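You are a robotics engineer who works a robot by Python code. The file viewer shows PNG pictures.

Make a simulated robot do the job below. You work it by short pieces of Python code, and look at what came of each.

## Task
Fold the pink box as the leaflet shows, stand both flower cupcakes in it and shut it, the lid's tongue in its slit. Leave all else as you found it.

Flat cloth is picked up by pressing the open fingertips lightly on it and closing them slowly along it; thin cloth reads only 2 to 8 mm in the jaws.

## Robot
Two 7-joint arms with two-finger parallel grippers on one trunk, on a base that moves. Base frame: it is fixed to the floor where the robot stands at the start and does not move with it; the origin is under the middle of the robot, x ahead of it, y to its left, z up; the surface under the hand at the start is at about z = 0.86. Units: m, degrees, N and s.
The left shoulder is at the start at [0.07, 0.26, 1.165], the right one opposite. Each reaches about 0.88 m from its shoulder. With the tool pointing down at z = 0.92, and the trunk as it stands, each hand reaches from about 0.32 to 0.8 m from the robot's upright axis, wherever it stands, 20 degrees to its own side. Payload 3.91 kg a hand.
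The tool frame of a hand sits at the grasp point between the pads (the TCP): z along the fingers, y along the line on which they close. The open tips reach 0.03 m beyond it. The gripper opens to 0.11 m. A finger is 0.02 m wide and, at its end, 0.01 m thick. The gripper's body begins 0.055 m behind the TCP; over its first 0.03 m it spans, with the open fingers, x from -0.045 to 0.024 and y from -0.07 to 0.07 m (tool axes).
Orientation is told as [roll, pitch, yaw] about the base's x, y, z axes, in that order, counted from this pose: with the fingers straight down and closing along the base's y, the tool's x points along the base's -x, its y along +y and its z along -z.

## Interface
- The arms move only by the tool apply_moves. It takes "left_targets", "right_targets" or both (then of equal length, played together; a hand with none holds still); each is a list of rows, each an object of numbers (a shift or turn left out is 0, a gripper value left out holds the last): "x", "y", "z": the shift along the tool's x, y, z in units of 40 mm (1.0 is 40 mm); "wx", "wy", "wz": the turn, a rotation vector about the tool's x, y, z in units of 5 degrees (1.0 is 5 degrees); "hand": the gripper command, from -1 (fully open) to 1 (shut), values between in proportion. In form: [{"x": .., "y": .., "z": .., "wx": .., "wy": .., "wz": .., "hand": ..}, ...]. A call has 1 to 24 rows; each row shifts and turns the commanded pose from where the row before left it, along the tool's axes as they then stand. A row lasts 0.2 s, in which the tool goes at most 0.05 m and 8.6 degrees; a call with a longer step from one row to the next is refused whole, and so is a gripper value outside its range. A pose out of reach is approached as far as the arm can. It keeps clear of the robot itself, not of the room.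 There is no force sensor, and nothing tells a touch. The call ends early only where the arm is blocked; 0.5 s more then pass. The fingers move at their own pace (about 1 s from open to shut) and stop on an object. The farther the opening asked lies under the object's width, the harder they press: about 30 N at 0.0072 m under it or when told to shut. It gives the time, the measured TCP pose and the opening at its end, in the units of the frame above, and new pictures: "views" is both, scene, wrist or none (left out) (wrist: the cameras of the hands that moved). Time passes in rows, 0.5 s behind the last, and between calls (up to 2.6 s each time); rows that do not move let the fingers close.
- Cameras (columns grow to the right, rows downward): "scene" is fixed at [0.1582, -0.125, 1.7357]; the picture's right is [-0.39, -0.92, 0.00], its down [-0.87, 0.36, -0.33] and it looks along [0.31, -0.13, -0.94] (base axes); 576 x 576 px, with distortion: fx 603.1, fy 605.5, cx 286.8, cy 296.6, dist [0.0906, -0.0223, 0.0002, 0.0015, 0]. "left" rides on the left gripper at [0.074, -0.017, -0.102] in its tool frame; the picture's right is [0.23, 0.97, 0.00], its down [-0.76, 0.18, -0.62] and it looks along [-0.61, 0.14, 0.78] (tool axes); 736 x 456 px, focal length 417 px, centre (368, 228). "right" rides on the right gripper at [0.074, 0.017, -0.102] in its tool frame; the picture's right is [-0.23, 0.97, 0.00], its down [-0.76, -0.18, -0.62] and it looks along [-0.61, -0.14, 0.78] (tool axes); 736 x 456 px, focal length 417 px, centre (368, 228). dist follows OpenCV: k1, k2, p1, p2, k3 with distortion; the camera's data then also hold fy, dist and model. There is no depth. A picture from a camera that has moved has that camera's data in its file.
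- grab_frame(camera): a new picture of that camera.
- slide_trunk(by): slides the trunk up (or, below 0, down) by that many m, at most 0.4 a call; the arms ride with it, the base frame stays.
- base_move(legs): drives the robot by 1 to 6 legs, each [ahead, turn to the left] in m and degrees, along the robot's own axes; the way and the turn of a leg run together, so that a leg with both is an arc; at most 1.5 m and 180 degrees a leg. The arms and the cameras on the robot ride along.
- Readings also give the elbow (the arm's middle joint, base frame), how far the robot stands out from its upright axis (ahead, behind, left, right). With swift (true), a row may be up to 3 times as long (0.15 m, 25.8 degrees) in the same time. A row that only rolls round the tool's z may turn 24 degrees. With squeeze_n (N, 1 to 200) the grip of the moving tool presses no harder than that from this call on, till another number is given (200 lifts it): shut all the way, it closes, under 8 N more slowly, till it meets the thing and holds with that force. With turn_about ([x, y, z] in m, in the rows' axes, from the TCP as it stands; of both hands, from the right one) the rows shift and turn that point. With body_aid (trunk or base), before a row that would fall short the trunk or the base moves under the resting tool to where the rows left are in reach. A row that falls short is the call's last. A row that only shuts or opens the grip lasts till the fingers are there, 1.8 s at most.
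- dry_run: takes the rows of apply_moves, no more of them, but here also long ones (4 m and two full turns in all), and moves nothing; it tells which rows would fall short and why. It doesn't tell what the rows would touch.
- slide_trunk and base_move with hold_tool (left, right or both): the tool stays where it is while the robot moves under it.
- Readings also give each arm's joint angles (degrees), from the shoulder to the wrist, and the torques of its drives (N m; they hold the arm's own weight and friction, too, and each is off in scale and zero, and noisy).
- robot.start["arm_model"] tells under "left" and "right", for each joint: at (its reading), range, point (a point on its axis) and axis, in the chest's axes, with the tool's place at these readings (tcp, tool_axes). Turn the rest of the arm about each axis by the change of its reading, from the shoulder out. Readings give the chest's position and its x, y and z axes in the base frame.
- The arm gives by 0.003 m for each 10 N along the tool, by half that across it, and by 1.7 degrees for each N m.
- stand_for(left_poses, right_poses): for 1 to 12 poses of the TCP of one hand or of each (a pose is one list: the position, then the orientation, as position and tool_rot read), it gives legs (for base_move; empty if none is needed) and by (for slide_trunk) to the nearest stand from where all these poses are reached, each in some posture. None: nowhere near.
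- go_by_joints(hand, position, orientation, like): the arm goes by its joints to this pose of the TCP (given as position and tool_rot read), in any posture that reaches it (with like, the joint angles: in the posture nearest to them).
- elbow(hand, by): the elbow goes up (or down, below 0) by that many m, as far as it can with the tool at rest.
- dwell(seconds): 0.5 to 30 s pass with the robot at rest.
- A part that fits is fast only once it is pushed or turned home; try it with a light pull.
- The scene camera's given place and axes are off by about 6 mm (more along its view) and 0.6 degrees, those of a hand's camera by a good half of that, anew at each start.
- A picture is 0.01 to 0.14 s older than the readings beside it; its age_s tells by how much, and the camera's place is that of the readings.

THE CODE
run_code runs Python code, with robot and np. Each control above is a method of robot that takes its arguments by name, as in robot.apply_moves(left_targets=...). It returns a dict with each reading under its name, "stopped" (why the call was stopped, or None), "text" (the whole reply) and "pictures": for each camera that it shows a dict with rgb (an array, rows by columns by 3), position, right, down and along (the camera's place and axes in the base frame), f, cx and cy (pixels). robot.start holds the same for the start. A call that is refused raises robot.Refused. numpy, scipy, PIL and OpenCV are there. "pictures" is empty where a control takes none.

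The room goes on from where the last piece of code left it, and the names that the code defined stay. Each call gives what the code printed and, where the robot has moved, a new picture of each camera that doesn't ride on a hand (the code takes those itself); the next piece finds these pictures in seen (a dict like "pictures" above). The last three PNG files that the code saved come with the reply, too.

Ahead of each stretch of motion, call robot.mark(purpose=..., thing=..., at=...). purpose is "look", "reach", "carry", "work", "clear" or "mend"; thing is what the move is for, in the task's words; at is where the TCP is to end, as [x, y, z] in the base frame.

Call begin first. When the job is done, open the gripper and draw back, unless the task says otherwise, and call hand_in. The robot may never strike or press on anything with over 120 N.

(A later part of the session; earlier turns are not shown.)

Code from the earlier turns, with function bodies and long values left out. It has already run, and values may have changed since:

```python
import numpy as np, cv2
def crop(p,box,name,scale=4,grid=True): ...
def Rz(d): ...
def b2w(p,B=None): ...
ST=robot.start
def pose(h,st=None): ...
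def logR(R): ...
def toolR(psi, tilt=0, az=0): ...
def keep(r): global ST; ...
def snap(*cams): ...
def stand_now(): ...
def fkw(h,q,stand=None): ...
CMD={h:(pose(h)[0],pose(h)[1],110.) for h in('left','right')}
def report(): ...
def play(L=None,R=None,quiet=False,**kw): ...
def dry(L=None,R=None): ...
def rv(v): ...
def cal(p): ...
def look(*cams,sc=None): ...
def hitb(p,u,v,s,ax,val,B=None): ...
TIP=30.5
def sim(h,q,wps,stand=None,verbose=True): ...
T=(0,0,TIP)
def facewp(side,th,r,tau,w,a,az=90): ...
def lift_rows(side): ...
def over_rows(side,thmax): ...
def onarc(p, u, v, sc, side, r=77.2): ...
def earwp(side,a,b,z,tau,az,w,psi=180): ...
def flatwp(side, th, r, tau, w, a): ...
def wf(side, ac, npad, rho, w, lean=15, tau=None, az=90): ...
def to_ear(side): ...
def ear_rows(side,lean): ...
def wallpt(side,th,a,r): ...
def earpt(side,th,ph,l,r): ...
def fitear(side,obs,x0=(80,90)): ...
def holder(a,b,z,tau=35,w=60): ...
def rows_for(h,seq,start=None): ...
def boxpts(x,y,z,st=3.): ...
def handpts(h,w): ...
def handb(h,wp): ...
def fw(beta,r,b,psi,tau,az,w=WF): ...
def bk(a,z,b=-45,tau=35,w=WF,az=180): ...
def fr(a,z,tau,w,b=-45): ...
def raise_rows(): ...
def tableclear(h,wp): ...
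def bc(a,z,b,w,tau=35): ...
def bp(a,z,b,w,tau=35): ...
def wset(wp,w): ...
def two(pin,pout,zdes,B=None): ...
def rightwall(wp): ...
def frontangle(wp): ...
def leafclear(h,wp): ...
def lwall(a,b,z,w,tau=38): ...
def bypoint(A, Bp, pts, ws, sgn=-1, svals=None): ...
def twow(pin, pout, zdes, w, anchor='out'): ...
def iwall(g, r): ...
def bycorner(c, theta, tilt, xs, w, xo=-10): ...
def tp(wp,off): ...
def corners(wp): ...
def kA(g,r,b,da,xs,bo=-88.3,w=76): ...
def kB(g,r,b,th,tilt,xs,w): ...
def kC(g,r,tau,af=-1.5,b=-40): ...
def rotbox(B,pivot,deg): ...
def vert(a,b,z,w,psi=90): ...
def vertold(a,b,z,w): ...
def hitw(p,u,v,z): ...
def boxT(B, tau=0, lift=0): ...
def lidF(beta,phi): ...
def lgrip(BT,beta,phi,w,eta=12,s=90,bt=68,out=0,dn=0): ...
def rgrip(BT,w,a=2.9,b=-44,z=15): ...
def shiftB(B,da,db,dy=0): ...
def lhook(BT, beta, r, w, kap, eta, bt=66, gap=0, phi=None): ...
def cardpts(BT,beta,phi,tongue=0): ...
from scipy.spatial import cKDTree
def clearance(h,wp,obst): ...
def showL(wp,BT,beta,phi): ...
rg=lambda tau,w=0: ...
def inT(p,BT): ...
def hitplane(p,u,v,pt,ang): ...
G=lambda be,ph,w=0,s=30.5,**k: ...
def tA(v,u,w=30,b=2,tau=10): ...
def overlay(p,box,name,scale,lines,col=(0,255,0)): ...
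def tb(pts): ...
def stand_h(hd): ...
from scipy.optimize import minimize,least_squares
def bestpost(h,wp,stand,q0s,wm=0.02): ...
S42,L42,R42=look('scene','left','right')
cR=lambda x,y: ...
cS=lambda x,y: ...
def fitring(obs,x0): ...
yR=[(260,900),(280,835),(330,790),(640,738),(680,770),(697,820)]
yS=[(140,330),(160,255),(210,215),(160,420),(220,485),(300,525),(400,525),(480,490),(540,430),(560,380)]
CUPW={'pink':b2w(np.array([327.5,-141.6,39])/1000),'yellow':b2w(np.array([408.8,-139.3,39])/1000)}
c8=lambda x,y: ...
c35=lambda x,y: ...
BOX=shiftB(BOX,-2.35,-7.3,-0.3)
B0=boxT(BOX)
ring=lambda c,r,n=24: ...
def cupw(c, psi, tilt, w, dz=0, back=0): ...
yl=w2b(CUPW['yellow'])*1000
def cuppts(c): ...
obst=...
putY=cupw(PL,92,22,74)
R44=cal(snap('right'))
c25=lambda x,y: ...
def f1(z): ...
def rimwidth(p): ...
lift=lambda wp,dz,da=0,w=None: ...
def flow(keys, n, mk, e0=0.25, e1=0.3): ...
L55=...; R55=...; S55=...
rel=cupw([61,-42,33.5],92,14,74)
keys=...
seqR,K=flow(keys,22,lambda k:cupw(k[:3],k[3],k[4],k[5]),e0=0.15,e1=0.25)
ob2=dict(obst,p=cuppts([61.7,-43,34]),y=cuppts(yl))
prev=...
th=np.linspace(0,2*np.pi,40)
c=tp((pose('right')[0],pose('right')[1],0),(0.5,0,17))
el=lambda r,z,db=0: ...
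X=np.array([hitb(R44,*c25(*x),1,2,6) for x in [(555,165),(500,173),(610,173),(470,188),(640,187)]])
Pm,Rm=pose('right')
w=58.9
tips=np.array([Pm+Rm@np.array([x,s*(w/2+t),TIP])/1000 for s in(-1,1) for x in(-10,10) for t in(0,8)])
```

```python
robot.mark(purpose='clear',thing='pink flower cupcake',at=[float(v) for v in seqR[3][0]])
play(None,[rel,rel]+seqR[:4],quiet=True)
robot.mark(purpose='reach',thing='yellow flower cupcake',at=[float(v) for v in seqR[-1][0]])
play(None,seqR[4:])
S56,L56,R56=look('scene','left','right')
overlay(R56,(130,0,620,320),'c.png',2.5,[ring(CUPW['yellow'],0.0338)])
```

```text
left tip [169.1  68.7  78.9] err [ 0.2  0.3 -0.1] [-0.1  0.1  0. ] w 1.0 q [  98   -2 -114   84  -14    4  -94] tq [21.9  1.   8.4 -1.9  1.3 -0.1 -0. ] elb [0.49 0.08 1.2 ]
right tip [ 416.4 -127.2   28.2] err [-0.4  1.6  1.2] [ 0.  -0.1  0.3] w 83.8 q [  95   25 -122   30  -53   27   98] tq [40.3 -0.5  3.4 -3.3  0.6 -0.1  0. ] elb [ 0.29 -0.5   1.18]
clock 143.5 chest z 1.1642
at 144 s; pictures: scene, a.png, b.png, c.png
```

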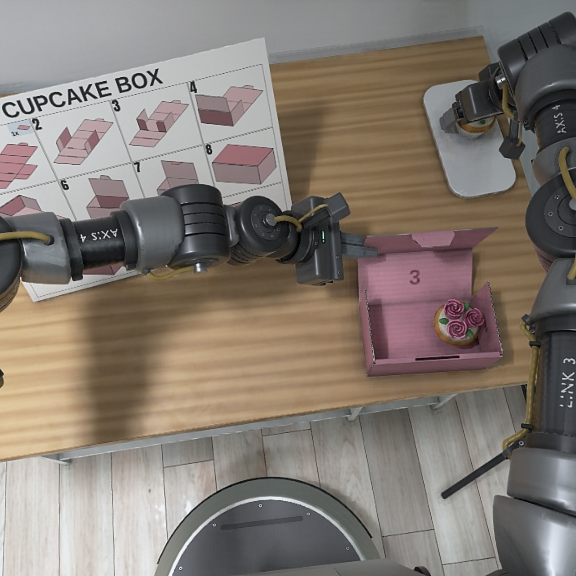

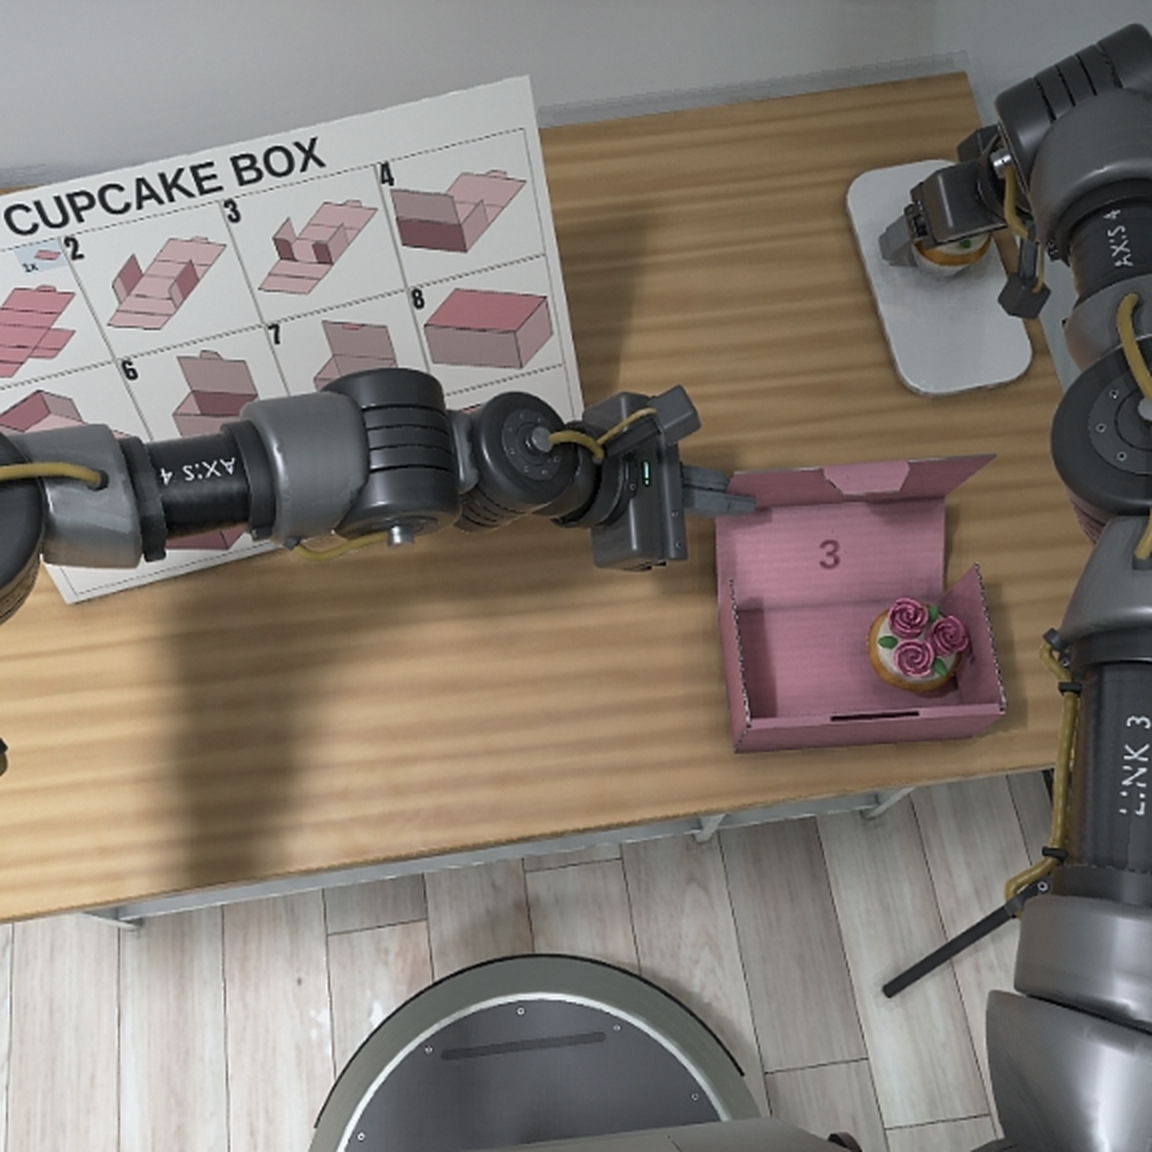

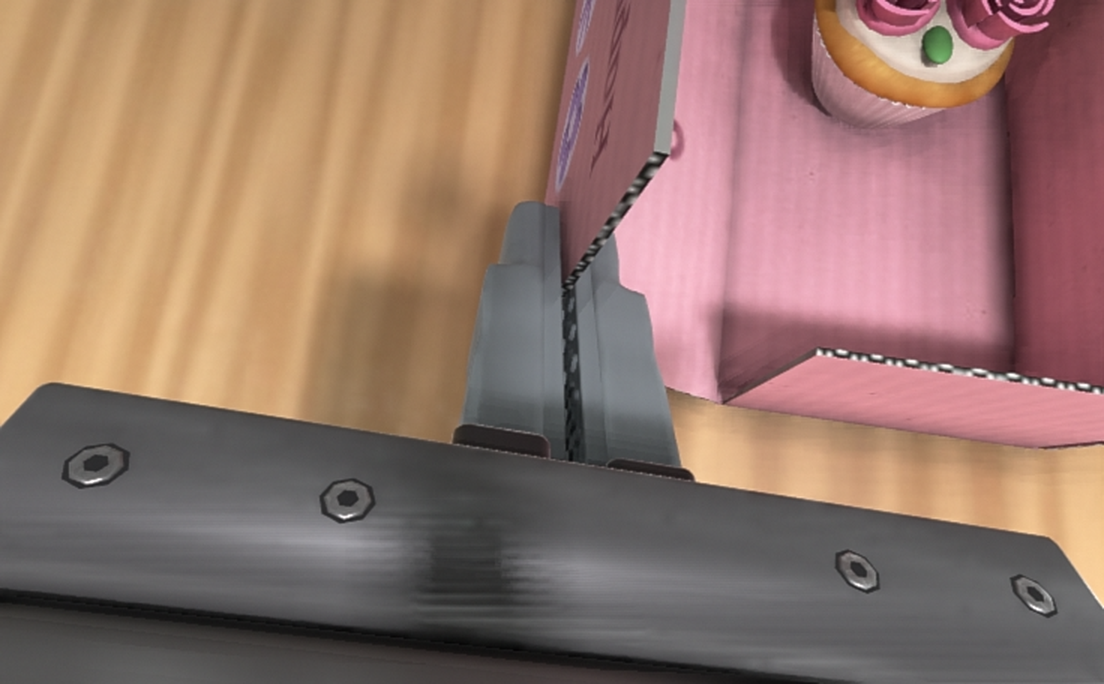

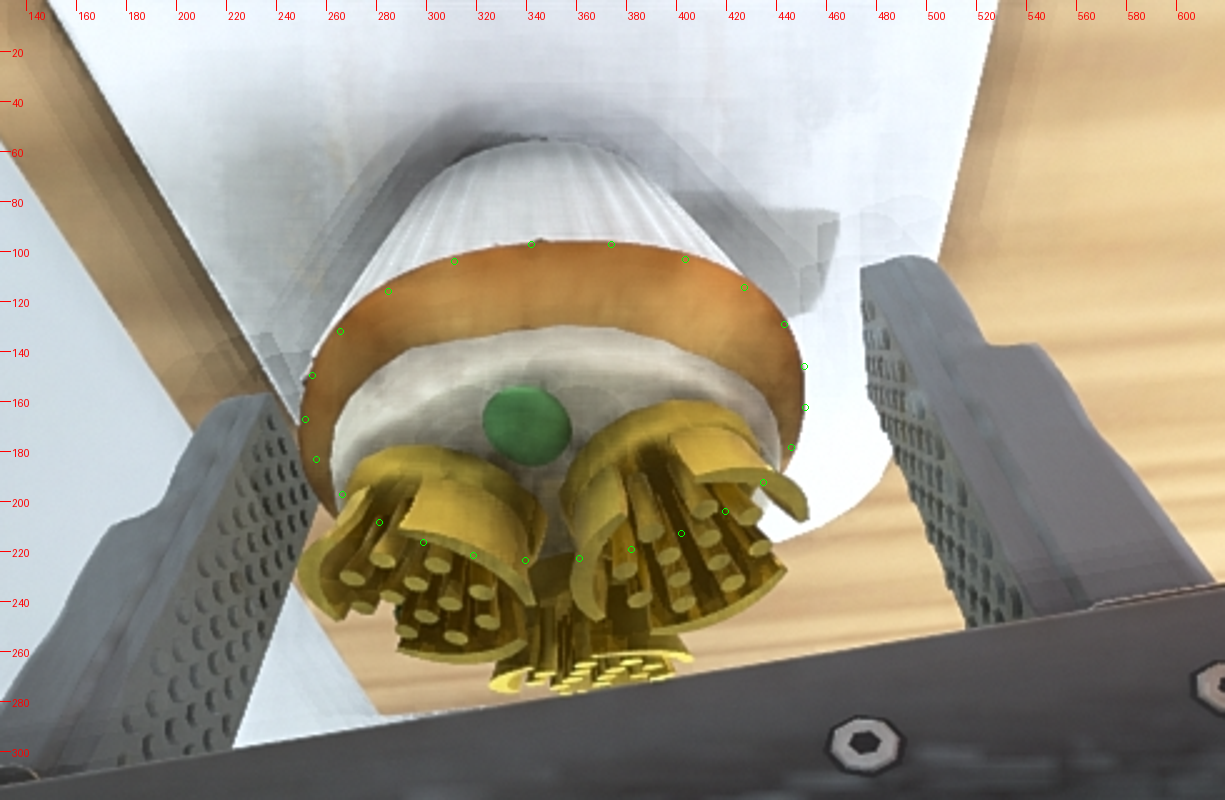

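```python
p56=[(298,430),(306,375),(335,325),(385,286),(455,256),(540,240),(615,241),(690,255),(750,283),(790,325),(805,375),(800,430),(785,468),(310,485)]
X=np.array([hitb(R56,*c25(*x),1,2,39) for x in p56]);s=least_squares(lambda c:np.hypot(X[:,0]-c[0],X[:,1]-c[1])-c[2],[410,-130,34]);print(np.round(s.x,1),np.round(s.fun,1))
RY=fitring([(R56,[c25(*x) for x in p56]),(R42,[cR(*x) for x in yR]),(S42,[cS(*x) for x in yS])],[410,-130,39,34]);print(RY)
Pm,Rm=pose('right');cy=(s.x[:2]+RY[0][:2])/2;off=Rm.T@(b2w(np.array([*cy,39])/1000)-Pm)*1000;print('rim centre in tool',np.round(off,1))
P,R,w=CMD['right'];g=(P+R@np.array([np.clip(off[0],-2,2),np.clip(off[1],-3,3),1.0])/1000,R,w)
WG=round(2*(s.x[2]+RY[0][3])/2-11.3,1);print(WG)
robot.mark(purpose='reach',thing='yellow flower cupcake',at=[float(v) for v in g[0]])
play(None,[g,lift(g,0,0,WG)])
R57=cal(snap('right'));print(rimwidth(R57))
if ST['right_gripper_width']*1000<WG+2.5:
    robot.mark(purpose='carry',thing='yellow flower cupcake',at=[float(v) for v in putY[0]])
    play(None,[lift(g,3,0,WG),lift(g,9,-1,WG)])
R58=cal(snap('right'));crop(R58,(130,0,620,320),'a.png',2.5);print(rimwidth(R58))
```

```text
[ 412.7 -130.4   35.1] [-0.6 -0.6 -0.2 -0.1 -0.   0.   0.1  0.5  0.6  0.2 -0.6 -0.7  0.4  1.1]
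(array([ 411.9, -130. ,   39.3,   34.2]), np.float64(1.01))
rim centre in tool [ 0.3 -2.1 18.2]
58.0
left tip [168.9  68.6  79. ] err [0.  0.2 0. ] [-0.1  0.1  0. ] w 1.0 q [  98   -2 -114   84  -14    4  -94] tq [22.1  1.7  7.7 -1.3  1.4 -0.2 -0.1] elb [0.49 0.08 1.2 ]
right tip [ 416.5 -128.8   26.3] err [-0.9  2.   0.3] [-0.1 -0.1  0.3] w 59.5 q [  95   25 -122   29  -53   28   98] tq [39.1 -0.7  3.8 -2.9  0.6  0.  -0. ] elb [ 0.29 -0.5   1.18]
clock 144.4 chest z 1.1642
[ 262  102  187   90 6550]
left tip [168.9  68.6  79. ] err [0.  0.2 0. ] [-0.1  0.1  0. ] w 1.0 q [  98   -2 -114   84  -14    4  -94] tq [22.2  1.4  8.1 -1.2  1.5 -0.1 -0.1] elb [0.49 0.08 1.2 ]
right tip [ 415.3 -129.9   36.2] err [-1.1  1.   1.2] [-0.2 -0.1  0.2] w 58.5 q [  96   25 -122   30  -54   28   98] tq [40.2 -2.   3.2 -3.9  0.6  0.  -0.1] elb [ 0.29 -0.5   1.18]
clock 145.2 chest z 1.1642
[ 263  102  181   91 6444]
at 145 s; pictures: scene, a.png
```

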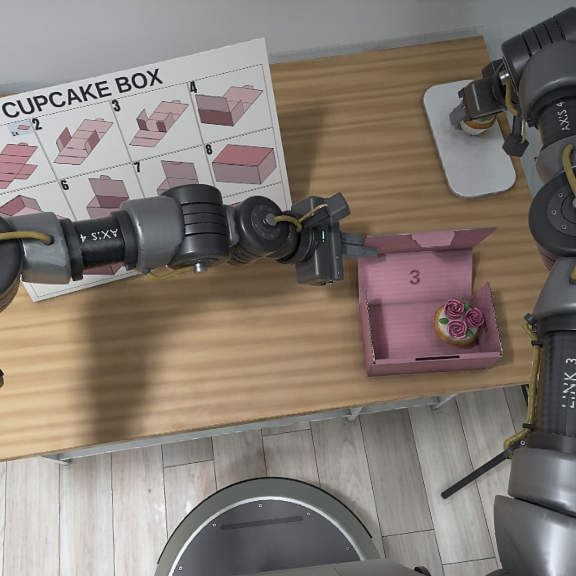

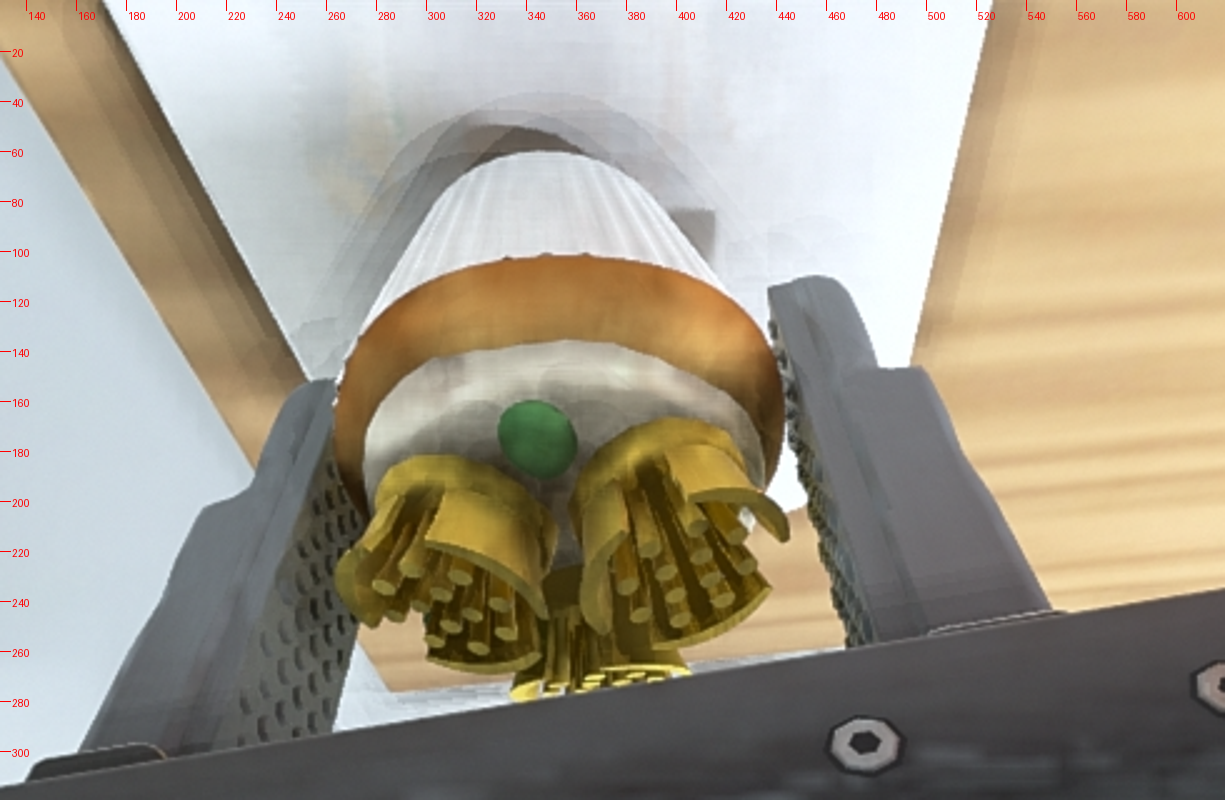

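```python
c0=tp(CMD['right'],(0,0,TIP-14));print(np.round(c0,1))
keys=[[*c0,12],[398,-133,72,13],[320,-141,102,22],[195,-156,121,46],[105,-132,127,74],[66,-70,126,90],[60.5,10,120,92],[60,41,100,92],[60,43,70,92],[60,43,32.3,92]]
seqR,K=flow(keys,24,lambda k:cupw(k[:3],k[3],22,WG),e0=0.2,e1=0.3)
ob2=dict(obst,p=cuppts([61.7,-46,34]));prev=CMD['right'];ok=True
for wp,k in zip(seqR,K):
    cp=cuppts(k[:3]);dc={n:round(cKDTree(O).query(cp)[0].min()*1000) for n,O in ob2.items()};cl=clearance('right',wp,ob2)
    print(np.round(k),round(np.linalg.norm(wp[0]-prev[0])*1000),round(np.degrees(np.linalg.norm(logR(prev[1].T@wp[1]))),1),cl,{n:v for n,v in dc.items() if v<20});prev=wp
dry(None,seqR)
```

```text
[ 411.4 -131.8   47.5]
[ 409. -132.   54.   12.] 7 0.2 {} {}
[ 402. -133.   67.   13.] 15 0.5 {} {}
[ 388. -134.   79.   14.] 18 1.2 {} {}
[ 365. -136.   90.   16.] 26 2.5 {} {}
[ 332. -140.   99.   20.] 34 3.9 {} {}
[ 300. -143.  106.   25.] 33 4.7 {} {}
[ 267. -148.  112.   31.] 34 5.8 {} {}
[ 234. -153.  117.   37.] 34 6.5 {} {}
[ 203. -156.  120.   44.] 31 6.8 {} {}
[ 176. -155.  123.   51.] 26 6.8 {} {}
[ 151. -151.  125.   58.] 24 7.2 {} {}
[ 129. -143.  126.   66.] 23 7.4 {} {}
[ 108. -133.  127.   73.] 22 7.4 {} {}
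[  87. -114.  127.   81.] 28 8.3 {} {'walls': 18}
[ 69. -82. 126.  89.] 36 7.5 {} {'walls': 16}
[ 64. -50. 125.  91.] 32 2.1 {} {}
[ 61. -17. 123.  92.] 34 0.9 {} {}
[ 60.  13. 119.  92.] 30 0.3 {} {}
[ 60.  39. 105.  92.] 30 0.0 {} {}
[60. 43. 84. 92.] 21 0.0 {'body/tongue': 14.5} {'walls': 12}
[60. 43. 64. 92.] 21 0.0 {'f+/walls': 11.3, 'body/tongue': 14.2} {'walls': 9}
[60. 43. 48. 92.] 16 0.0 {'f+/walls': 11.4, 'body/tongue': 14.0} {'walls': 9}
[60. 43. 37. 92.] 11 0.0 {'f+/walls': 11.3, 'body/tongue': 14.5} {'walls': 9}
[60. 43. 32. 92.] 5 0.0 {'f+/walls': 11.4, 'body/tongue': 14.9, 'body/walls': 10.7} {'walls': 9}
every row is in reach
at 145 s; pictures: scene
```

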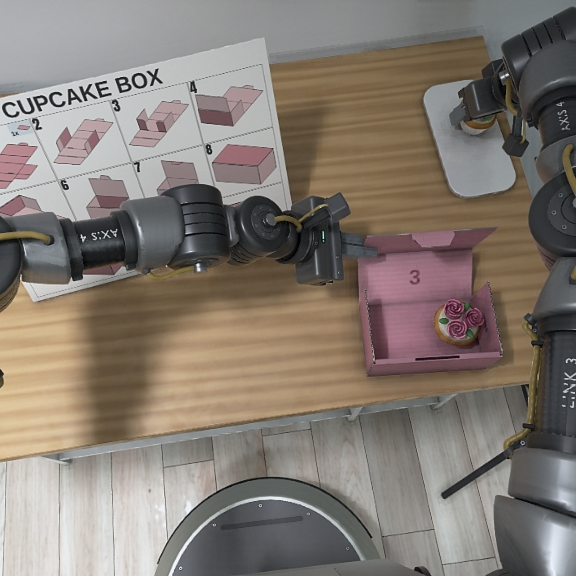

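```python
robot.mark(purpose='carry',thing='yellow flower cupcake',at=[float(v) for v in seqR[-1][0]])
play(None,seqR)
S59,L59,R59=look('scene','left','right')
```

```text
left tip [169.   68.5  79. ] err [0.2 0.2 0. ] [-0.1  0.1  0. ] w 1.0 q [  98   -2 -114   84  -14    4  -94] tq [21.8  1.8  8.4 -2.2  1.5 -0.  -0.1] elb [0.49 0.08 1.2 ]
right tip [60.3 47.9 22. ] err [ 0.5 -0.2  2.2] [0.1 0.  0. ] w 58.7 q [ 106   54 -116  126  -53    8   72] tq [24.5 -4.   6.9  0.5  0.7  0.  -0. ] elb [ 0.14 -0.61  1.22]
clock 150.4 chest z 1.1626
at 150 s; pictures: scene, a.png, b.png, c.png
```

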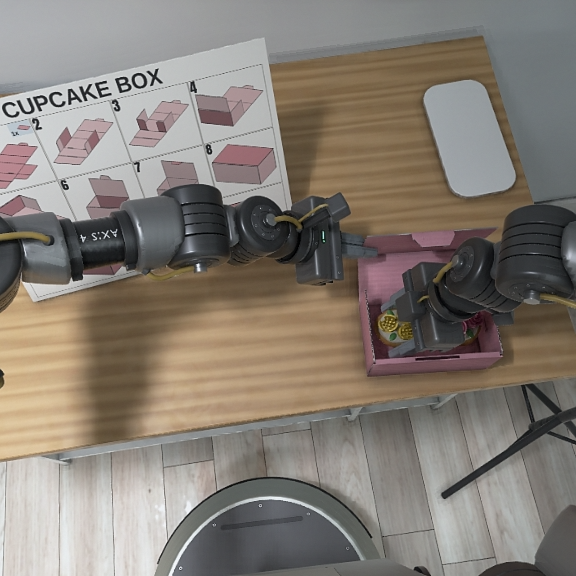

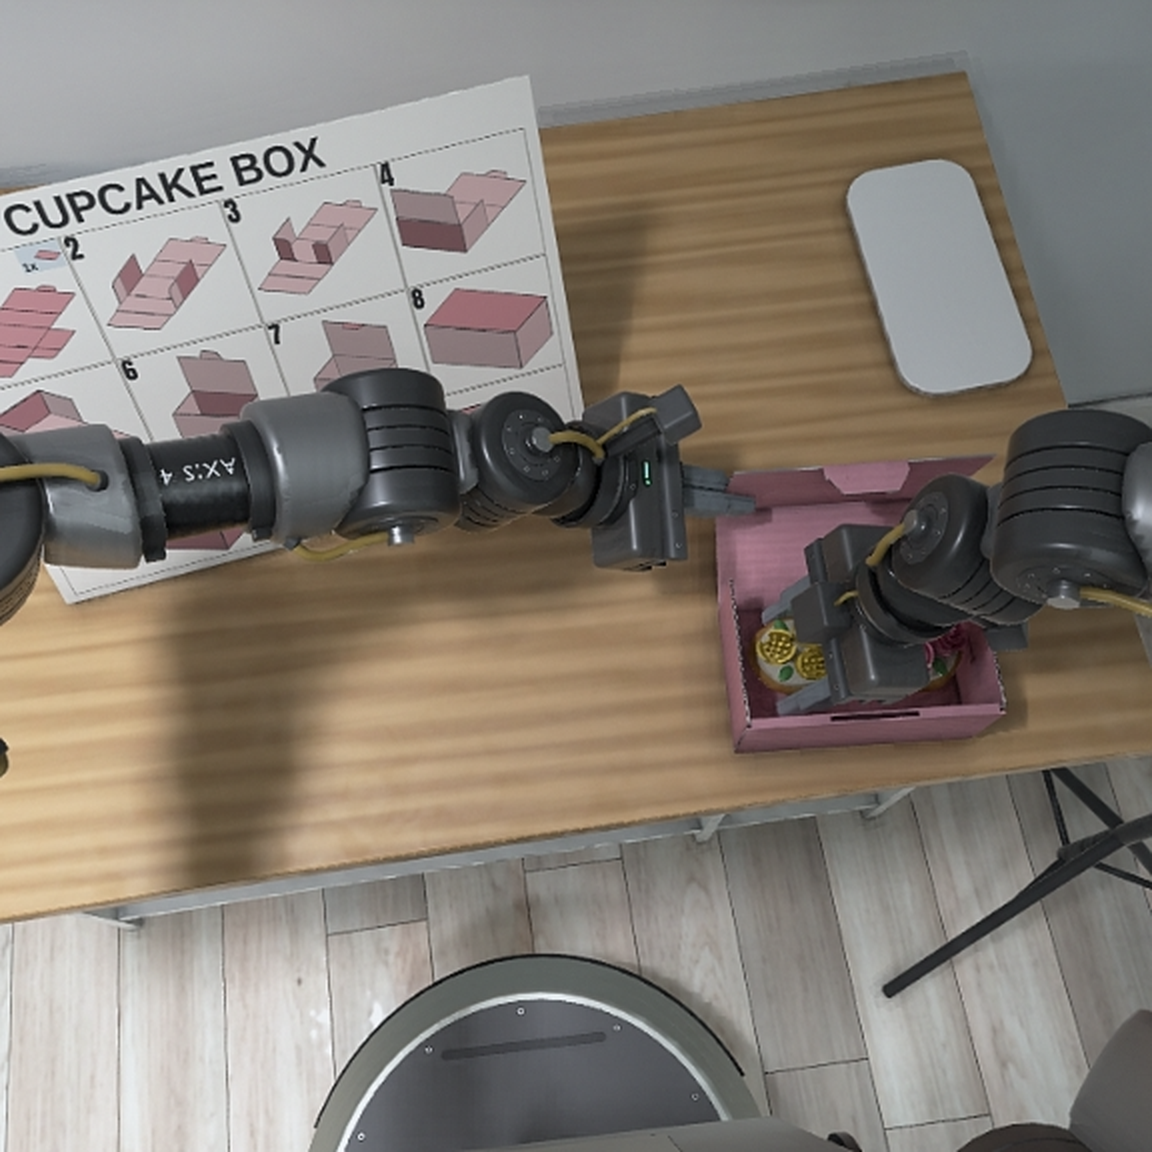

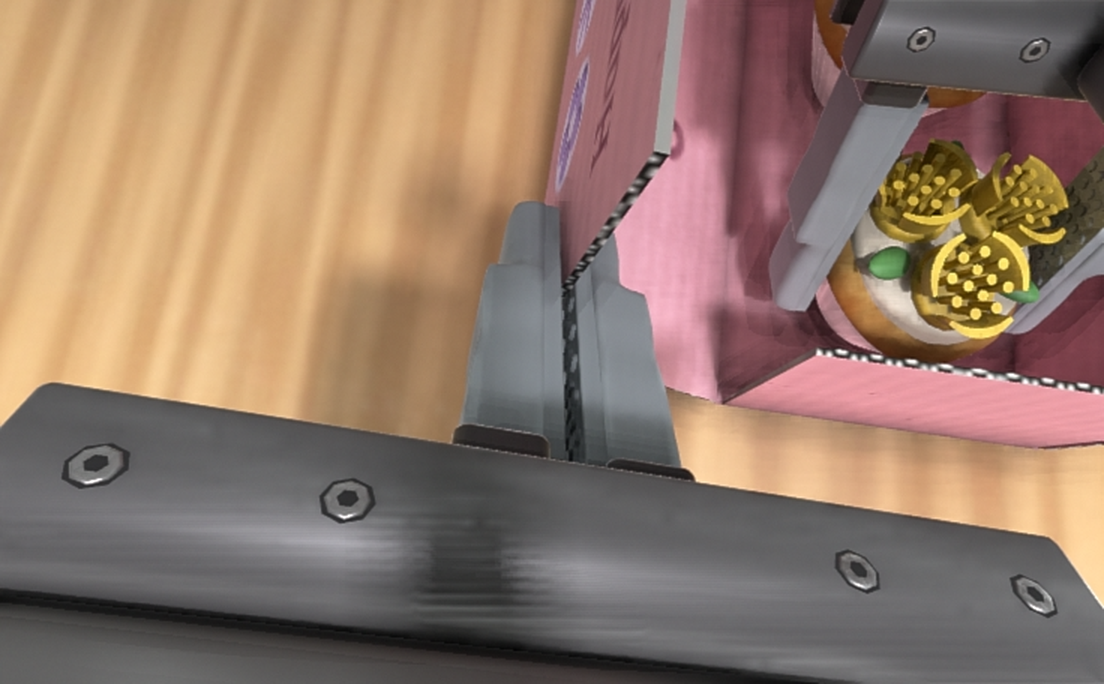

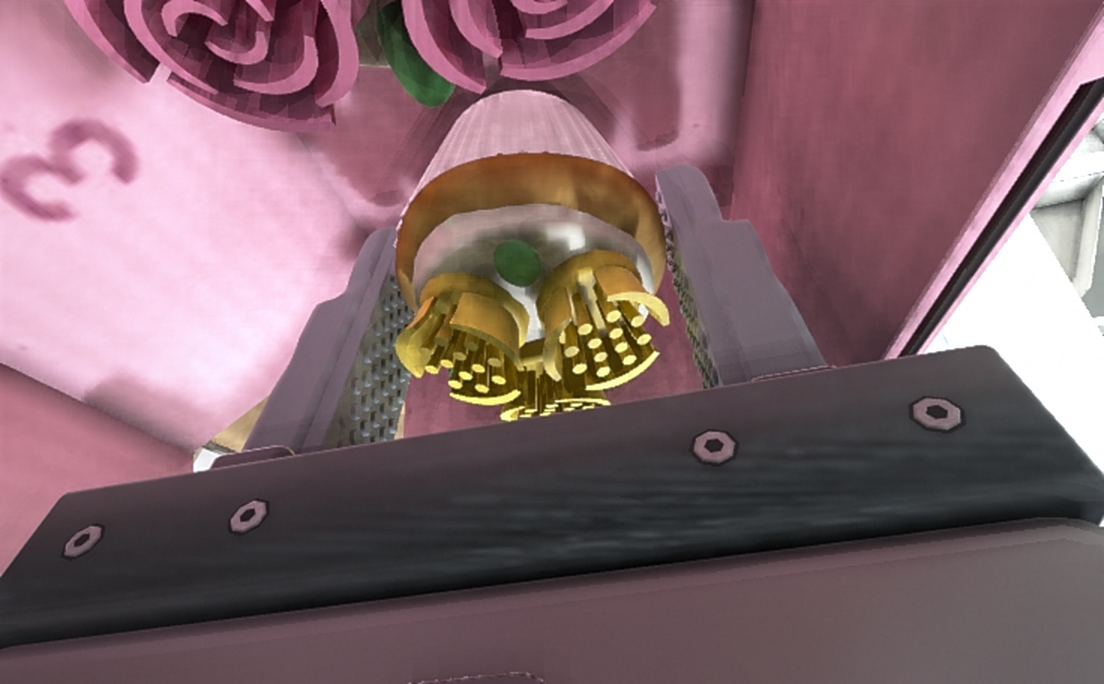

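```python
H1=109.1;LB=81.5;LL=107.6;TH=73.0;LT=22.3
def tongue_tip(be,ph,th=TH):
    h2,e,n=lidF(be,ph);t=np.radians(ph+th);return h2+LL*e,h2+LL*e+LT*np.array([np.cos(t),0,np.sin(t)])
def roofR(gam,eta):
    g,et=np.radians([gam,eta]);y=np.array([np.cos(g),0,np.sin(g)]);u=np.array([np.sin(g),0,-np.cos(g)])
    z=-np.cos(et)*np.array([0,1.,0])-np.sin(et)*u;return np.stack([np.cross(y,z),y,z],1)
def fingerpts(s,w): return np.array([[x,s*(w/2+t),z] for x in(-10,10) for t,z in((0,TIP),(7,TIP),(9.5,28),(14.5,8),(0,8))])
def roof(be,ph,gam,w,eta=45,bt=32,s=58,gU=0,gL=None):
    """+y finger on the lid's outer face; at s from its crease, or (gL given) with the -y finger gL behind the back wall"""
    R=roofR(gam,eta);h2,e,n=lidF(be,ph);U=fingerpts(1,w)@R.T;k=np.argmax(U@n);B=np.radians(be);nb=np.array([-np.sin(B),0,np.cos(B)]);Lp=fingerpts(-1,w)@R.T
    P=h2+s*e-(0.75+gU)*n-U[k];gap=lambda P:-0.75-np.max((P+Lp-h2)@nb)
    if gL is not None: P=P+e*(gap(P)-gL)/(e@nb)
    P[1]=bt-R[1,2]*TIP
    kl=np.argmax(Lp@nb);info=dict(s=round((P+U[k]-h2)@e,1),gL=round(gap(P),1),zL=round((P+Lp[kl])[2],1),bU=round((P+U[k])[1]),bL=round((P+Lp[kl])[1]))
    return (b2w(P/1000),Rz(BOX['yaw'])@R,w),info
print(np.round(tongue_tip(82,168.5),1))
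WL=66
for be,ph,gam,gU,gL in((36,100,150,12,None),(40,106,150,0,None),(55,125,150,0,None),(68,145,152,0,None),(78,161,155,0,None),(82,168.5,156,0,0),(89.3,181,160,0,0)):
    wp,info=roof(be,ph,gam,WL,gU=gU,gL=gL,s=52);print(be,ph,np.round(tp(wp,T)),info,leafclear('left',wp),clearance('left',wp,cardpts(B0,be,ph,TH)))
def stopw(a,b,z,w=74,tilt=36,az=257): 
    R=toolR(90,tilt,az);Fp=fingerpts(-1,w)@R.T;k=np.argmax(Fp[:,0]);P=np.array([a,b,z])-Fp[k]
    return (b2w(P/1000),Rz(BOX['yaw'])@R,w)
stp=stopw(-1.2,-28,58);print(np.round(tp(stp,T)),[clearance('right',stp,cardpts(B0,be,ph,TH)) for be,ph in((82,160),(82,168.5),(89,175),(90,181))])
q,t=sim('right',ST['right_joint angles'],[CMD['right'],cupw([60,43,110],92,22,74),stopw(-12,-15,100,tilt=30,az=262),stp])
q,t=sim('left',ST['left_joint angles'],[CMD['left'],roof(36,100,150,WL,gU=12,s=52)[0],roof(68,145,152,WL,s=52)[0],roof(89.3,181,160,WL,gL=0)[0]])
```

```text
[[ 15.    0.  102.9]
 [  4.4   0.   83.3]]
36 100 [218.  32.  85.] {'s': np.float64(52.0), 'gL': np.float64(15.6), 'zL': np.float64(88.8), 'bU': 41, 'bL': 41} (14, 'wrist') {'f+/lid': 12.8}
40 106 [197.  32.  87.] {'s': np.float64(52.0), 'gL': np.float64(13.3), 'zL': np.float64(90.1), 'bU': 41, 'bL': 41} (32, 'wrist') {'f+/lid': 1.0}
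55 125 [165.  32.  97.] {'s': np.float64(52.0), 'gL': np.float64(20.7), 'zL': np.float64(100.1), 'bU': 39, 'bL': 41} (64, 'wrist') {'f+/lid': 1.1}
68 145 [136.  32.  94.] {'s': np.float64(52.0), 'gL': np.float64(21.4), 'zL': np.float64(72.5), 'bU': 39, 'bL': 39} (92, 'body') {'f+/lid': 1.1}
78 161 [110.  32.  91.] {'s': np.float64(52.0), 'gL': np.float64(12.0), 'zL': np.float64(70.2), 'bU': 39, 'bL': 39} (115, 'body') {'f+/lid': 1.1, 'f-/back': 12.8, 'f-/lid': 14.2}
82 168.5 [92. 32. 88.] {'s': np.float64(62.9), 'gL': np.float64(0.0), 'zL': np.float64(67.9), 'bU': 39, 'bL': 39} (130, 'body') {'f+/lid': 1.4, 'f-/back': 1.1, 'f-/lid': 4.5}
89.3 181 [82. 32. 77.] {'s': np.float64(61.5), 'gL': np.float64(0.0), 'zL': np.float64(59.3), 'bU': 39, 'bL': 39} (139, 'body') {'f+/lid': 1.1, 'f-/back': 1.1, 'f-/lid': 8.3}
[-50.  -5.  39.] [{'f-/tongue': 13.5, 'f-/walls': 1.5}, {'f-/tongue': 8.8, 'f-/walls': 1.5}, {'f-/lid': 8.9, 'f-/tongue': 0.1, 'f-/walls': 1.5, 'body/lid': 11.8}, {'f-/lid': 5.3, 'f-/tongue': 0.3, 'f-/walls': 1.5}]
right 0 err 0.000 margin 16 pole 0.16 leaf 0.33 [ 115   55 -110  128  -60   18   77] elb [ 0.12 -0.61  1.26] wrist(robot) [ 0.42 -0.33  1.16]
right 1 err 0.060 margin 0 pole 0.15 leaf 0.38 [ 115   82 -106  144  -61   13   77] elb [-0.04 -0.65  1.19] wrist(robot) [ 0.31 -0.41  1.14]
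right 2 err 0.041 margin 0 pole 0.20 leaf 0.45 [ 103   88 -110  144  -51    5   59] elb [-0.08 -0.64  1.16] wrist(robot) [ 0.29 -0.42  1.08]
left 0 err 0.032 margin 0 pole 0.63 leaf 0.06 [  88  -23 -129   19    0   72  -54] elb [ 0.42 -0.03  1.13] wrist(robot) [ 0.66 -0.08  1.08]
left 1 err 0.001 margin 0 pole 0.60 leaf 0.09 [  99  -15 -123   58   -4   47  -55] elb [0.45 0.01 1.2 ] wrist(robot) [ 0.58 -0.11  1.09]
left 2 err 0.000 margin 10 pole 0.58 leaf 0.17 [ 103  -12 -121   78   -7   27  -61] elb [0.46 0.03 1.23] wrist(robot) [ 0.51 -0.11  1.08]
at 150 s; pictures: none, as the robot has not moved
```

```python
qR=np.array(ST['right_joint angles']);qL=np.array(ST['left_joint angles']);st0=stand_now()
for hd in(-17,-36):
    print('heading',hd)
    for nm,wp in(('35/74',stopw(-1.2,-32,55,74,35,262)),('48/16',stopw(-1.2,-45,50,16,48,266)),('55/16',stopw(-1.2,-42,50,16,55,266)),('55/40',stopw(-1.2,-42,50,40,55,266)),('45/40',stopw(-1.2,-50,50,40,45,266))):
        q,t=sim('right',qR,[CMD['right'],CMD['right'],cupw([60,43,110],92,22,74),wp],stand_h(hd),verbose=False)
        print(nm,t,np.round(q).astype(int),np.round(fkw('right',q,stand_h(hd))[2][3],2),tableclear('right',wp),[clearance('right',wp,{k:v for k,v in cardpts(B0,be,ph,90).items() if k=='lid'}) for be,ph in((82,150),(82,168.5),(90,181))])
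    ws=[roof(36,100,188,24,eta=40,bt=45,gU=8,s=45)[0],roof(50,118,172,44,eta=42,bt=42,s=50)[0],roof(68,145,158,WL,bt=38,s=54)[0],roof(89.3,181,160,WL,bt=38,gL=0)[0]]
    print([leafclear('left',w) for w in ws]);q,t=sim('left',qL,[CMD['left']]+ws,stand_h(hd))
```

```text
heading -17
35/74 [0.    0.11  0.144 0.311] [ 102   87 -109  144  -53    9   60] [-0.07 -0.64  1.16] (np.float64(35.4), 'f-') [{}, {'body/lid': 14.6}, {'f-/lid': 4.6}]
48/16 [ 0.    11.535  0.144  0.311] [  96   89 -110  130  -43   24   48] [-0.09 -0.64  1.16] (np.float64(33.3), 'f+') [{'body/lid': 1.2}, {'body/lid': 0.9}, {'f-/lid': 4.4, 'body/lid': 12.0}]
55/16 [ 0.    12.509  0.143  0.311] [  91   90 -110  128  -36   29   45] [-0.09 -0.64  1.15] (np.float64(33.2), 'cam') [{'body/lid': 7.8}, {'body/lid': 0.6}, {'f-/lid': 4.7, 'body/lid': 9.4}]
55/40 [ 0.    11.261  0.143  0.311] [  91   92 -110  130  -37   28   44] [-0.1  -0.64  1.15] (np.float64(36.3), 'f-') [{'body/lid': 14.4}, {'body/lid': 0.6}, {'f-/lid': 4.7, 'body/lid': 9.4}]
45/40 [0.    9.718 0.144 0.311] [  98   90 -110  133  -47   22   48] [-0.09 -0.64  1.16] (np.float64(33.4), 'f-') [{'body/lid': 9.9}, {'body/lid': 1.4}, {'f-/lid': 4.3}]
[(80, 'body'), (96, 'body'), (102, 'body'), (138, 'body')]
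left 0 err 0.000 margin 15 pole 0.62 leaf 0.15 [  97   -7 -111   70  -20   14  -94] elb [0.47 0.05 1.2 ] wrist(robot) [ 0.55 -0.08  1.09]
left 1 err 0.000 margin 14 pole 0.61 leaf 0.16 [  97   -9 -105   66  -28   27  -85] elb [0.47 0.04 1.2 ] wrist(robot) [ 0.56 -0.09  1.11]
left 2 err 0.000 margin 11 pole 0.60 leaf 0.16 [  95  -11 -103   61  -33   37  -80] elb [0.46 0.02 1.19] wrist(robot) [ 0.56 -0.1   1.1 ]
left 3 err 0.000 margin 14 pole 0.59 leaf 0.18 [  92   -7 -100   77  -34   22  -77] elb [0.47 0.05 1.17] wrist(robot) [ 0.51 -0.1   1.08]
heading -36
35/74 [ 0.    14.728  0.193  0.311] [  97   55 -105  129  -48   12   59] [-0.08 -0.63  1.18] (np.float64(35.4), 'f-') [{}, {'body/lid': 14.6}, {'f-/lid': 4.6}]
48/16 [ 0.    27.255  0.19   0.311] [  91   57 -104  117  -41   27   49] [-0.09 -0.63  1.16] (np.float64(33.3), 'f+') [{'body/lid': 1.2}, {'body/lid': 0.9}, {'f-/lid': 4.4, 'body/lid': 12.0}]
55/16 [ 0.    27.255  0.185  0.311] [  87   59 -102  114  -37   32   47] [-0.1  -0.63  1.14] (np.float64(33.2), 'cam') [{'body/lid': 7.8}, {'body/lid': 0.6}, {'f-/lid': 4.7, 'body/lid': 9.4}]
55/40 [ 0.    26.726  0.19   0.311] [  87   61 -102  117  -37   31   47] [-0.11 -0.63  1.14] (np.float64(36.3), 'f-') [{'body/lid': 14.4}, {'body/lid': 0.6}, {'f-/lid': 4.7, 'body/lid': 9.4}]
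45/40 [ 0.    24.618  0.191  0.311] [  93   58 -105  119  -44   25   50] [-0.1  -0.63  1.17] (np.float64(33.4), 'f-') [{'body/lid': 9.9}, {'body/lid': 1.4}, {'f-/lid': 4.3}]
[(80, 'body'), (96, 'body'), (102, 'body'), (138, 'body')]
left 0 err 0.000 margin 32 pole 0.62 leaf 0.15 [ 100   19 -113   95  -20   -2  -89] elb [0.56 0.04 1.22] wrist(robot) [0.55 0.1  1.09]
left 1 err 0.000 margin 37 pole 0.61 leaf 0.16 [ 100   19 -107   93  -27   11  -77] elb [0.56 0.03 1.22] wrist(robot) [0.56 0.1  1.11]
left 2 err 0.000 margin 40 pole 0.60 leaf 0.16 [  96   18 -103   90  -30   20  -70] elb [0.56 0.02 1.2 ] wrist(robot) [0.57 0.09 1.1 ]
left 3 err 0.000 margin 41 pole 0.59 leaf 0.18 [  93   18 -102  101  -31    8  -68] elb [0.56 0.03 1.18] wrist(robot) [0.51 0.07 1.08]
at 150 s; pictures: none, as the robot has not moved
```

```python
keys=[[60,43,32.3,92,22,74],[60,42,65,92,22,74],[59,36,98,92,19,74],[50,15,116,91,13,80],[38,-5,120,90,7,88]]
seqR,K=flow(keys,7,lambda k:cupw(k[:3],k[3],k[4],k[5]),e0=0.25,e1=0.3)
rel=cupw([60,43,32.3],92,22,74);ob2=dict(obst,p=cuppts([61.7,-46,34]),y=cuppts([60,43,34]))
for wp,k in zip(seqR,K): print(np.round(k),clearance('right',wp,ob2))
dry(None,[rel]+seqR)
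robot.mark(purpose='clear',thing='yellow flower cupcake',at=[float(v) for v in seqR[-1][0]])
play(None,[rel,rel]+seqR)
S60,L60,R60=look('scene','left','right')
```

```text
[60. 43. 41. 92. 22. 74.] {'f+/walls': 3.4, 'f+/y': 2.8, 'f-/y': 2.7, 'body/tongue': 14.2}
[60. 42. 61. 92. 22. 74.] {'f+/walls': 3.4, 'f+/y': 5.1, 'f-/y': 5.0, 'body/tongue': 14.2}
[60. 40. 83. 92. 21. 74.] {'f+/walls': 7.8, 'f+/y': 8.6, 'f-/y': 7.9, 'body/tongue': 14.8}
[ 58.  33. 102.  92.  18.  74.] {'f+/walls': 11.6}
[ 51.  16. 116.  91.  13.  80.] {}
[ 43.   2. 119.  90.   9.  85.] {}
[ 38.  -5. 120.  90.   7.  88.] {}
every row is in reach
left tip [168.9  68.6  79. ] err [0.  0.2 0. ] [-0.1  0.1  0. ] w 1.0 q [  97   -2 -114   84  -14    4  -94] tq [21.4  1.9  8.3 -1.7  1.5 -0.  -0.1] elb [0.49 0.08 1.2 ]
right tip [ 38.6  -3.3 112. ] err [ 0.5 -0.1  5.4] [ 0.3 -0.2 -0.2] w 84.5 q [ 124   52 -114  134  -71   18   83] tq [22.1 -8.4  6.  -2.   0.2  0.1 -0.1] elb [ 0.12 -0.6   1.29]
clock 153.3 chest z 1.1671
at 153 s; pictures: scene, a.png, b.png, c.png
```

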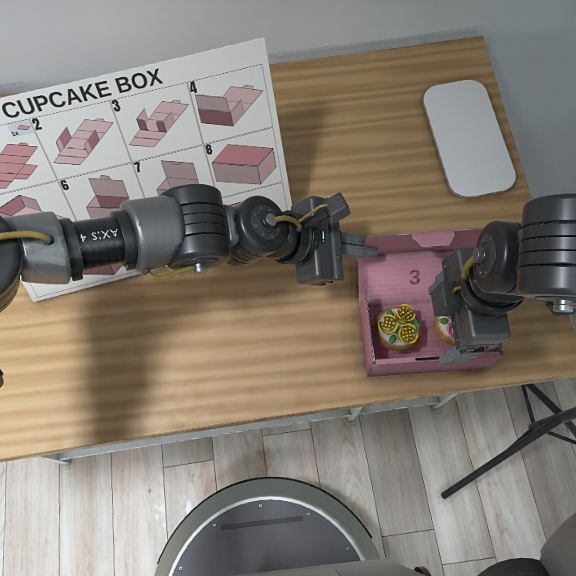

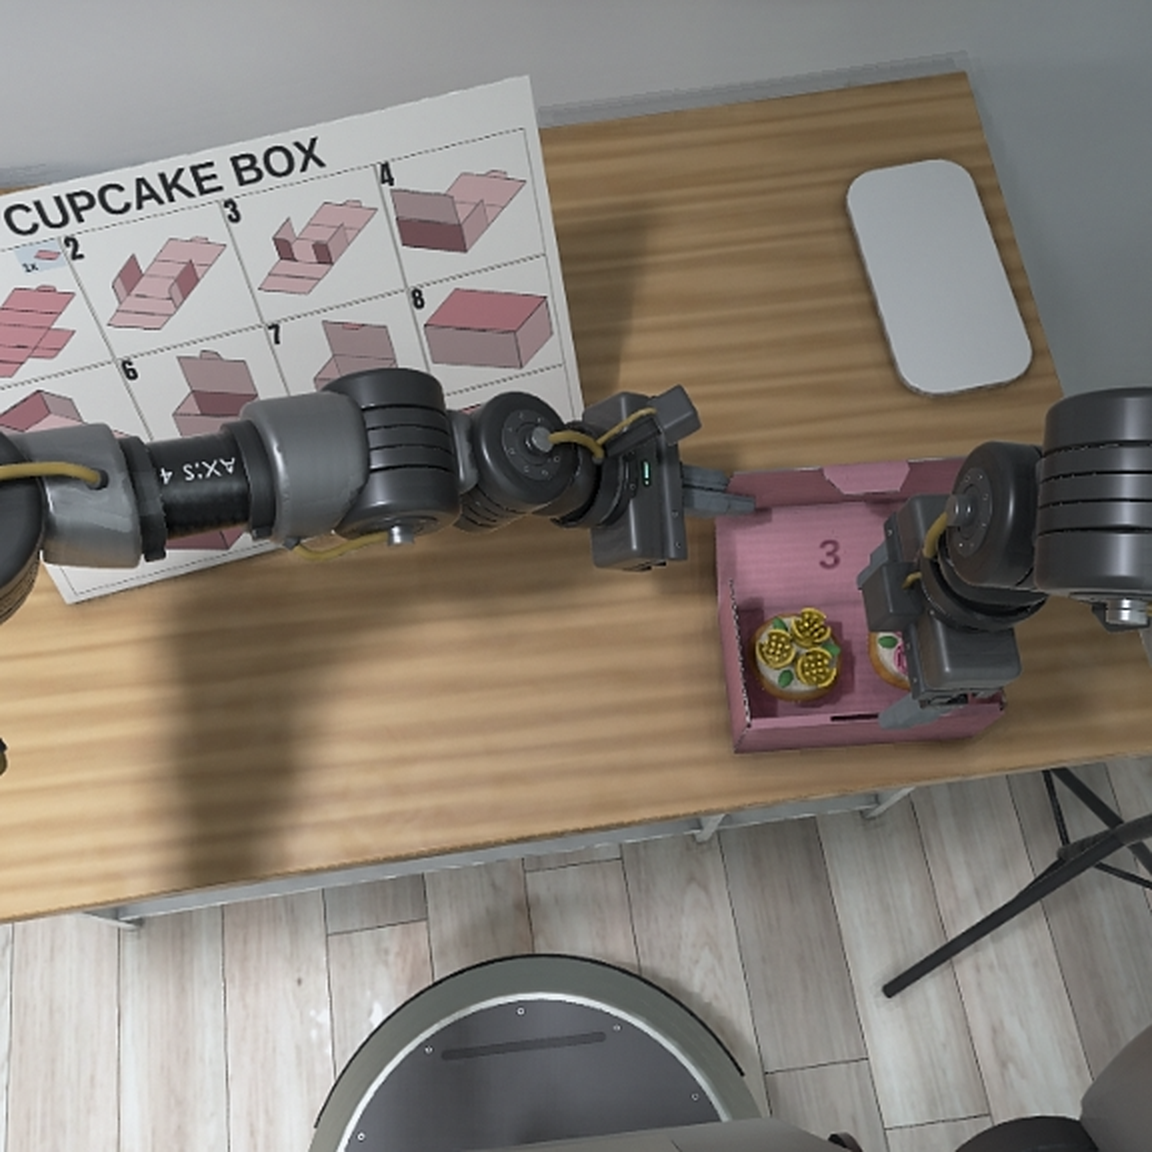

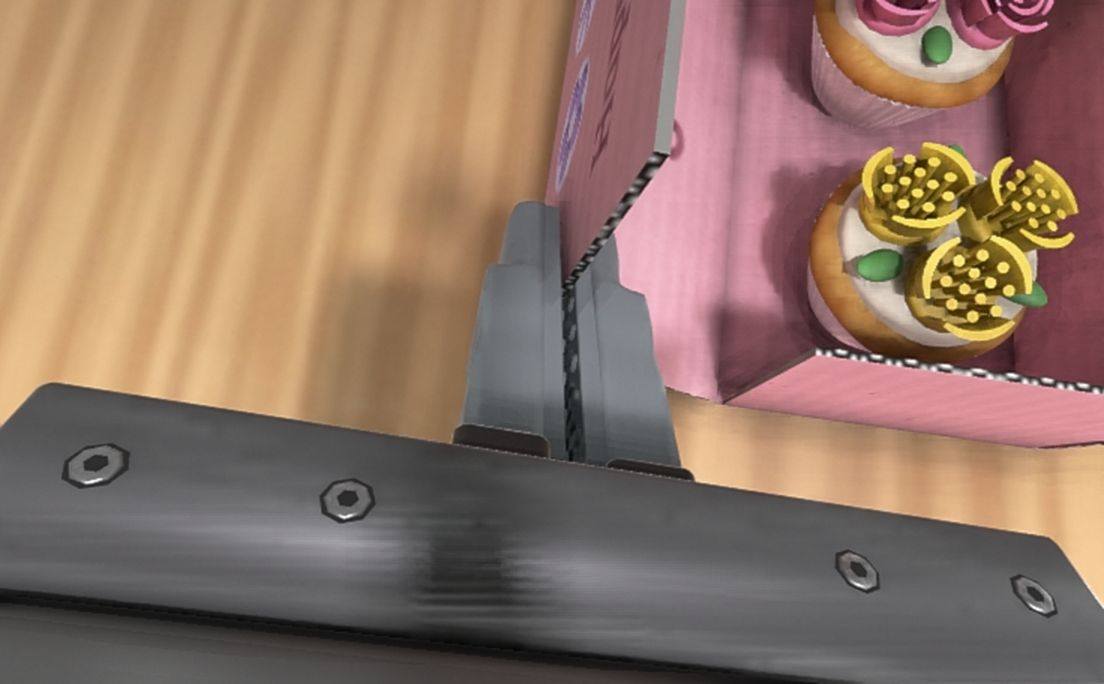

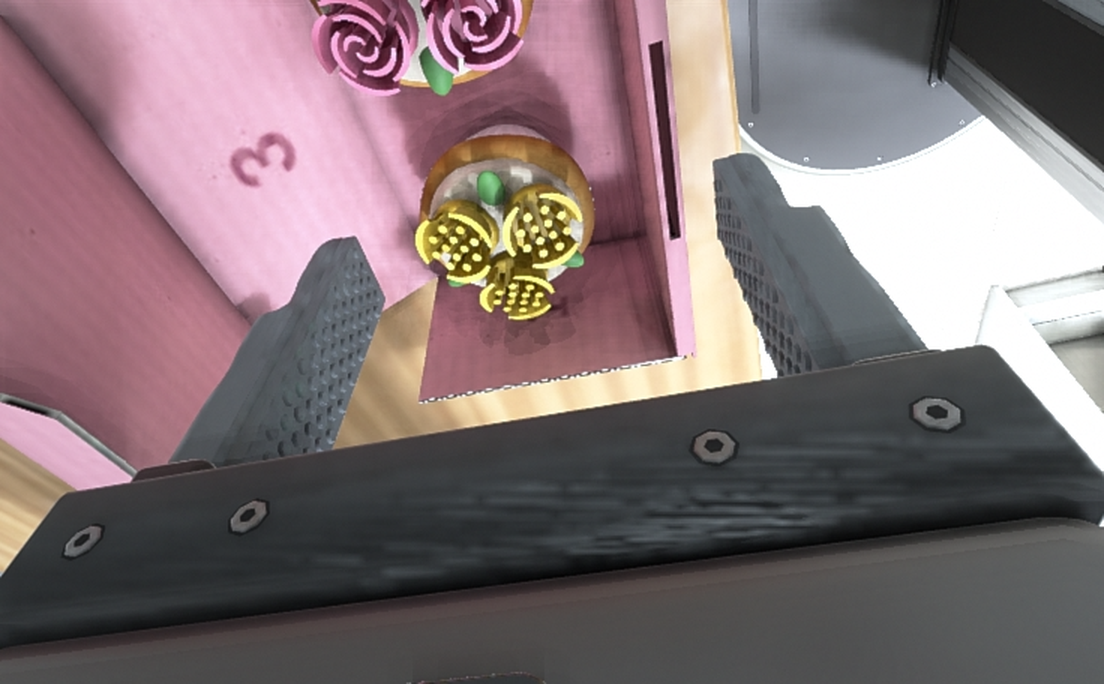

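```python
for nm,uv in(('slit R back',(649,44)),('slit R front',(662,42)),('slit L back',(670,238)),('slit L front',(680,237)),('top back',(648,150)),('top front',(679,150))): print(nm,hitb(R60,*uv,1.5,2,79.3))
crop(R60,(400,0,480,250),'c.png',4)
robot.mark(purpose='reach',thing='front wall and lid of the pink box',at=[float(v) for v in b2w(np.array([-0.06,-0.025,0.09]))])
r=keep(robot.base_move(legs=[[0,-24]],hold_tool='both'));print(r['stopped'],ST['robot x, y, heading'])
report()
for h in('left','right'):
    P,R=pose(h)[:2];CMD[h]=(np.array(P),np.array(R),CMD[h][2])
S61,L61,R61=look('scene','left','right')
```

```text
slit R back [  3.9 -28.4  79.3]
slit R front [  0.7 -28.1  79.3]
slit L back [ 4.2 30.8 79.3]
slit L front [ 1.1 31.2 79.3]
top back [ 7.4 -0.4 79.3]
top front [-1.   1.6 79.3]
None [0.0003, 0.002, -41.7]
left tip [165.3  60.   78.1] err [-3.  -8.3 -0.9] [-0.1  0.1 -1.3] w 1.0 q [ 101   29 -118  111  -14  -14  -90] tq [19.9  0.6  7.5 -0.4  1.3 -0.1 -0.2] elb [0.59 0.04 1.21]
right tip [ 33.6  -9.4 110. ] err [-4.4 -5.9  3.4] [-0.2  0.2 -1.2] w 84.5 q [ 116   19 -110  107  -65   23   68] tq [29.8 -0.1  6.6 -2.9  0.3  0.1  0. ] elb [ 0.07 -0.53  1.32]
clock 157.7 chest z 1.1655
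at 158 s; pictures: scene, a.png, b.png, c.png
```

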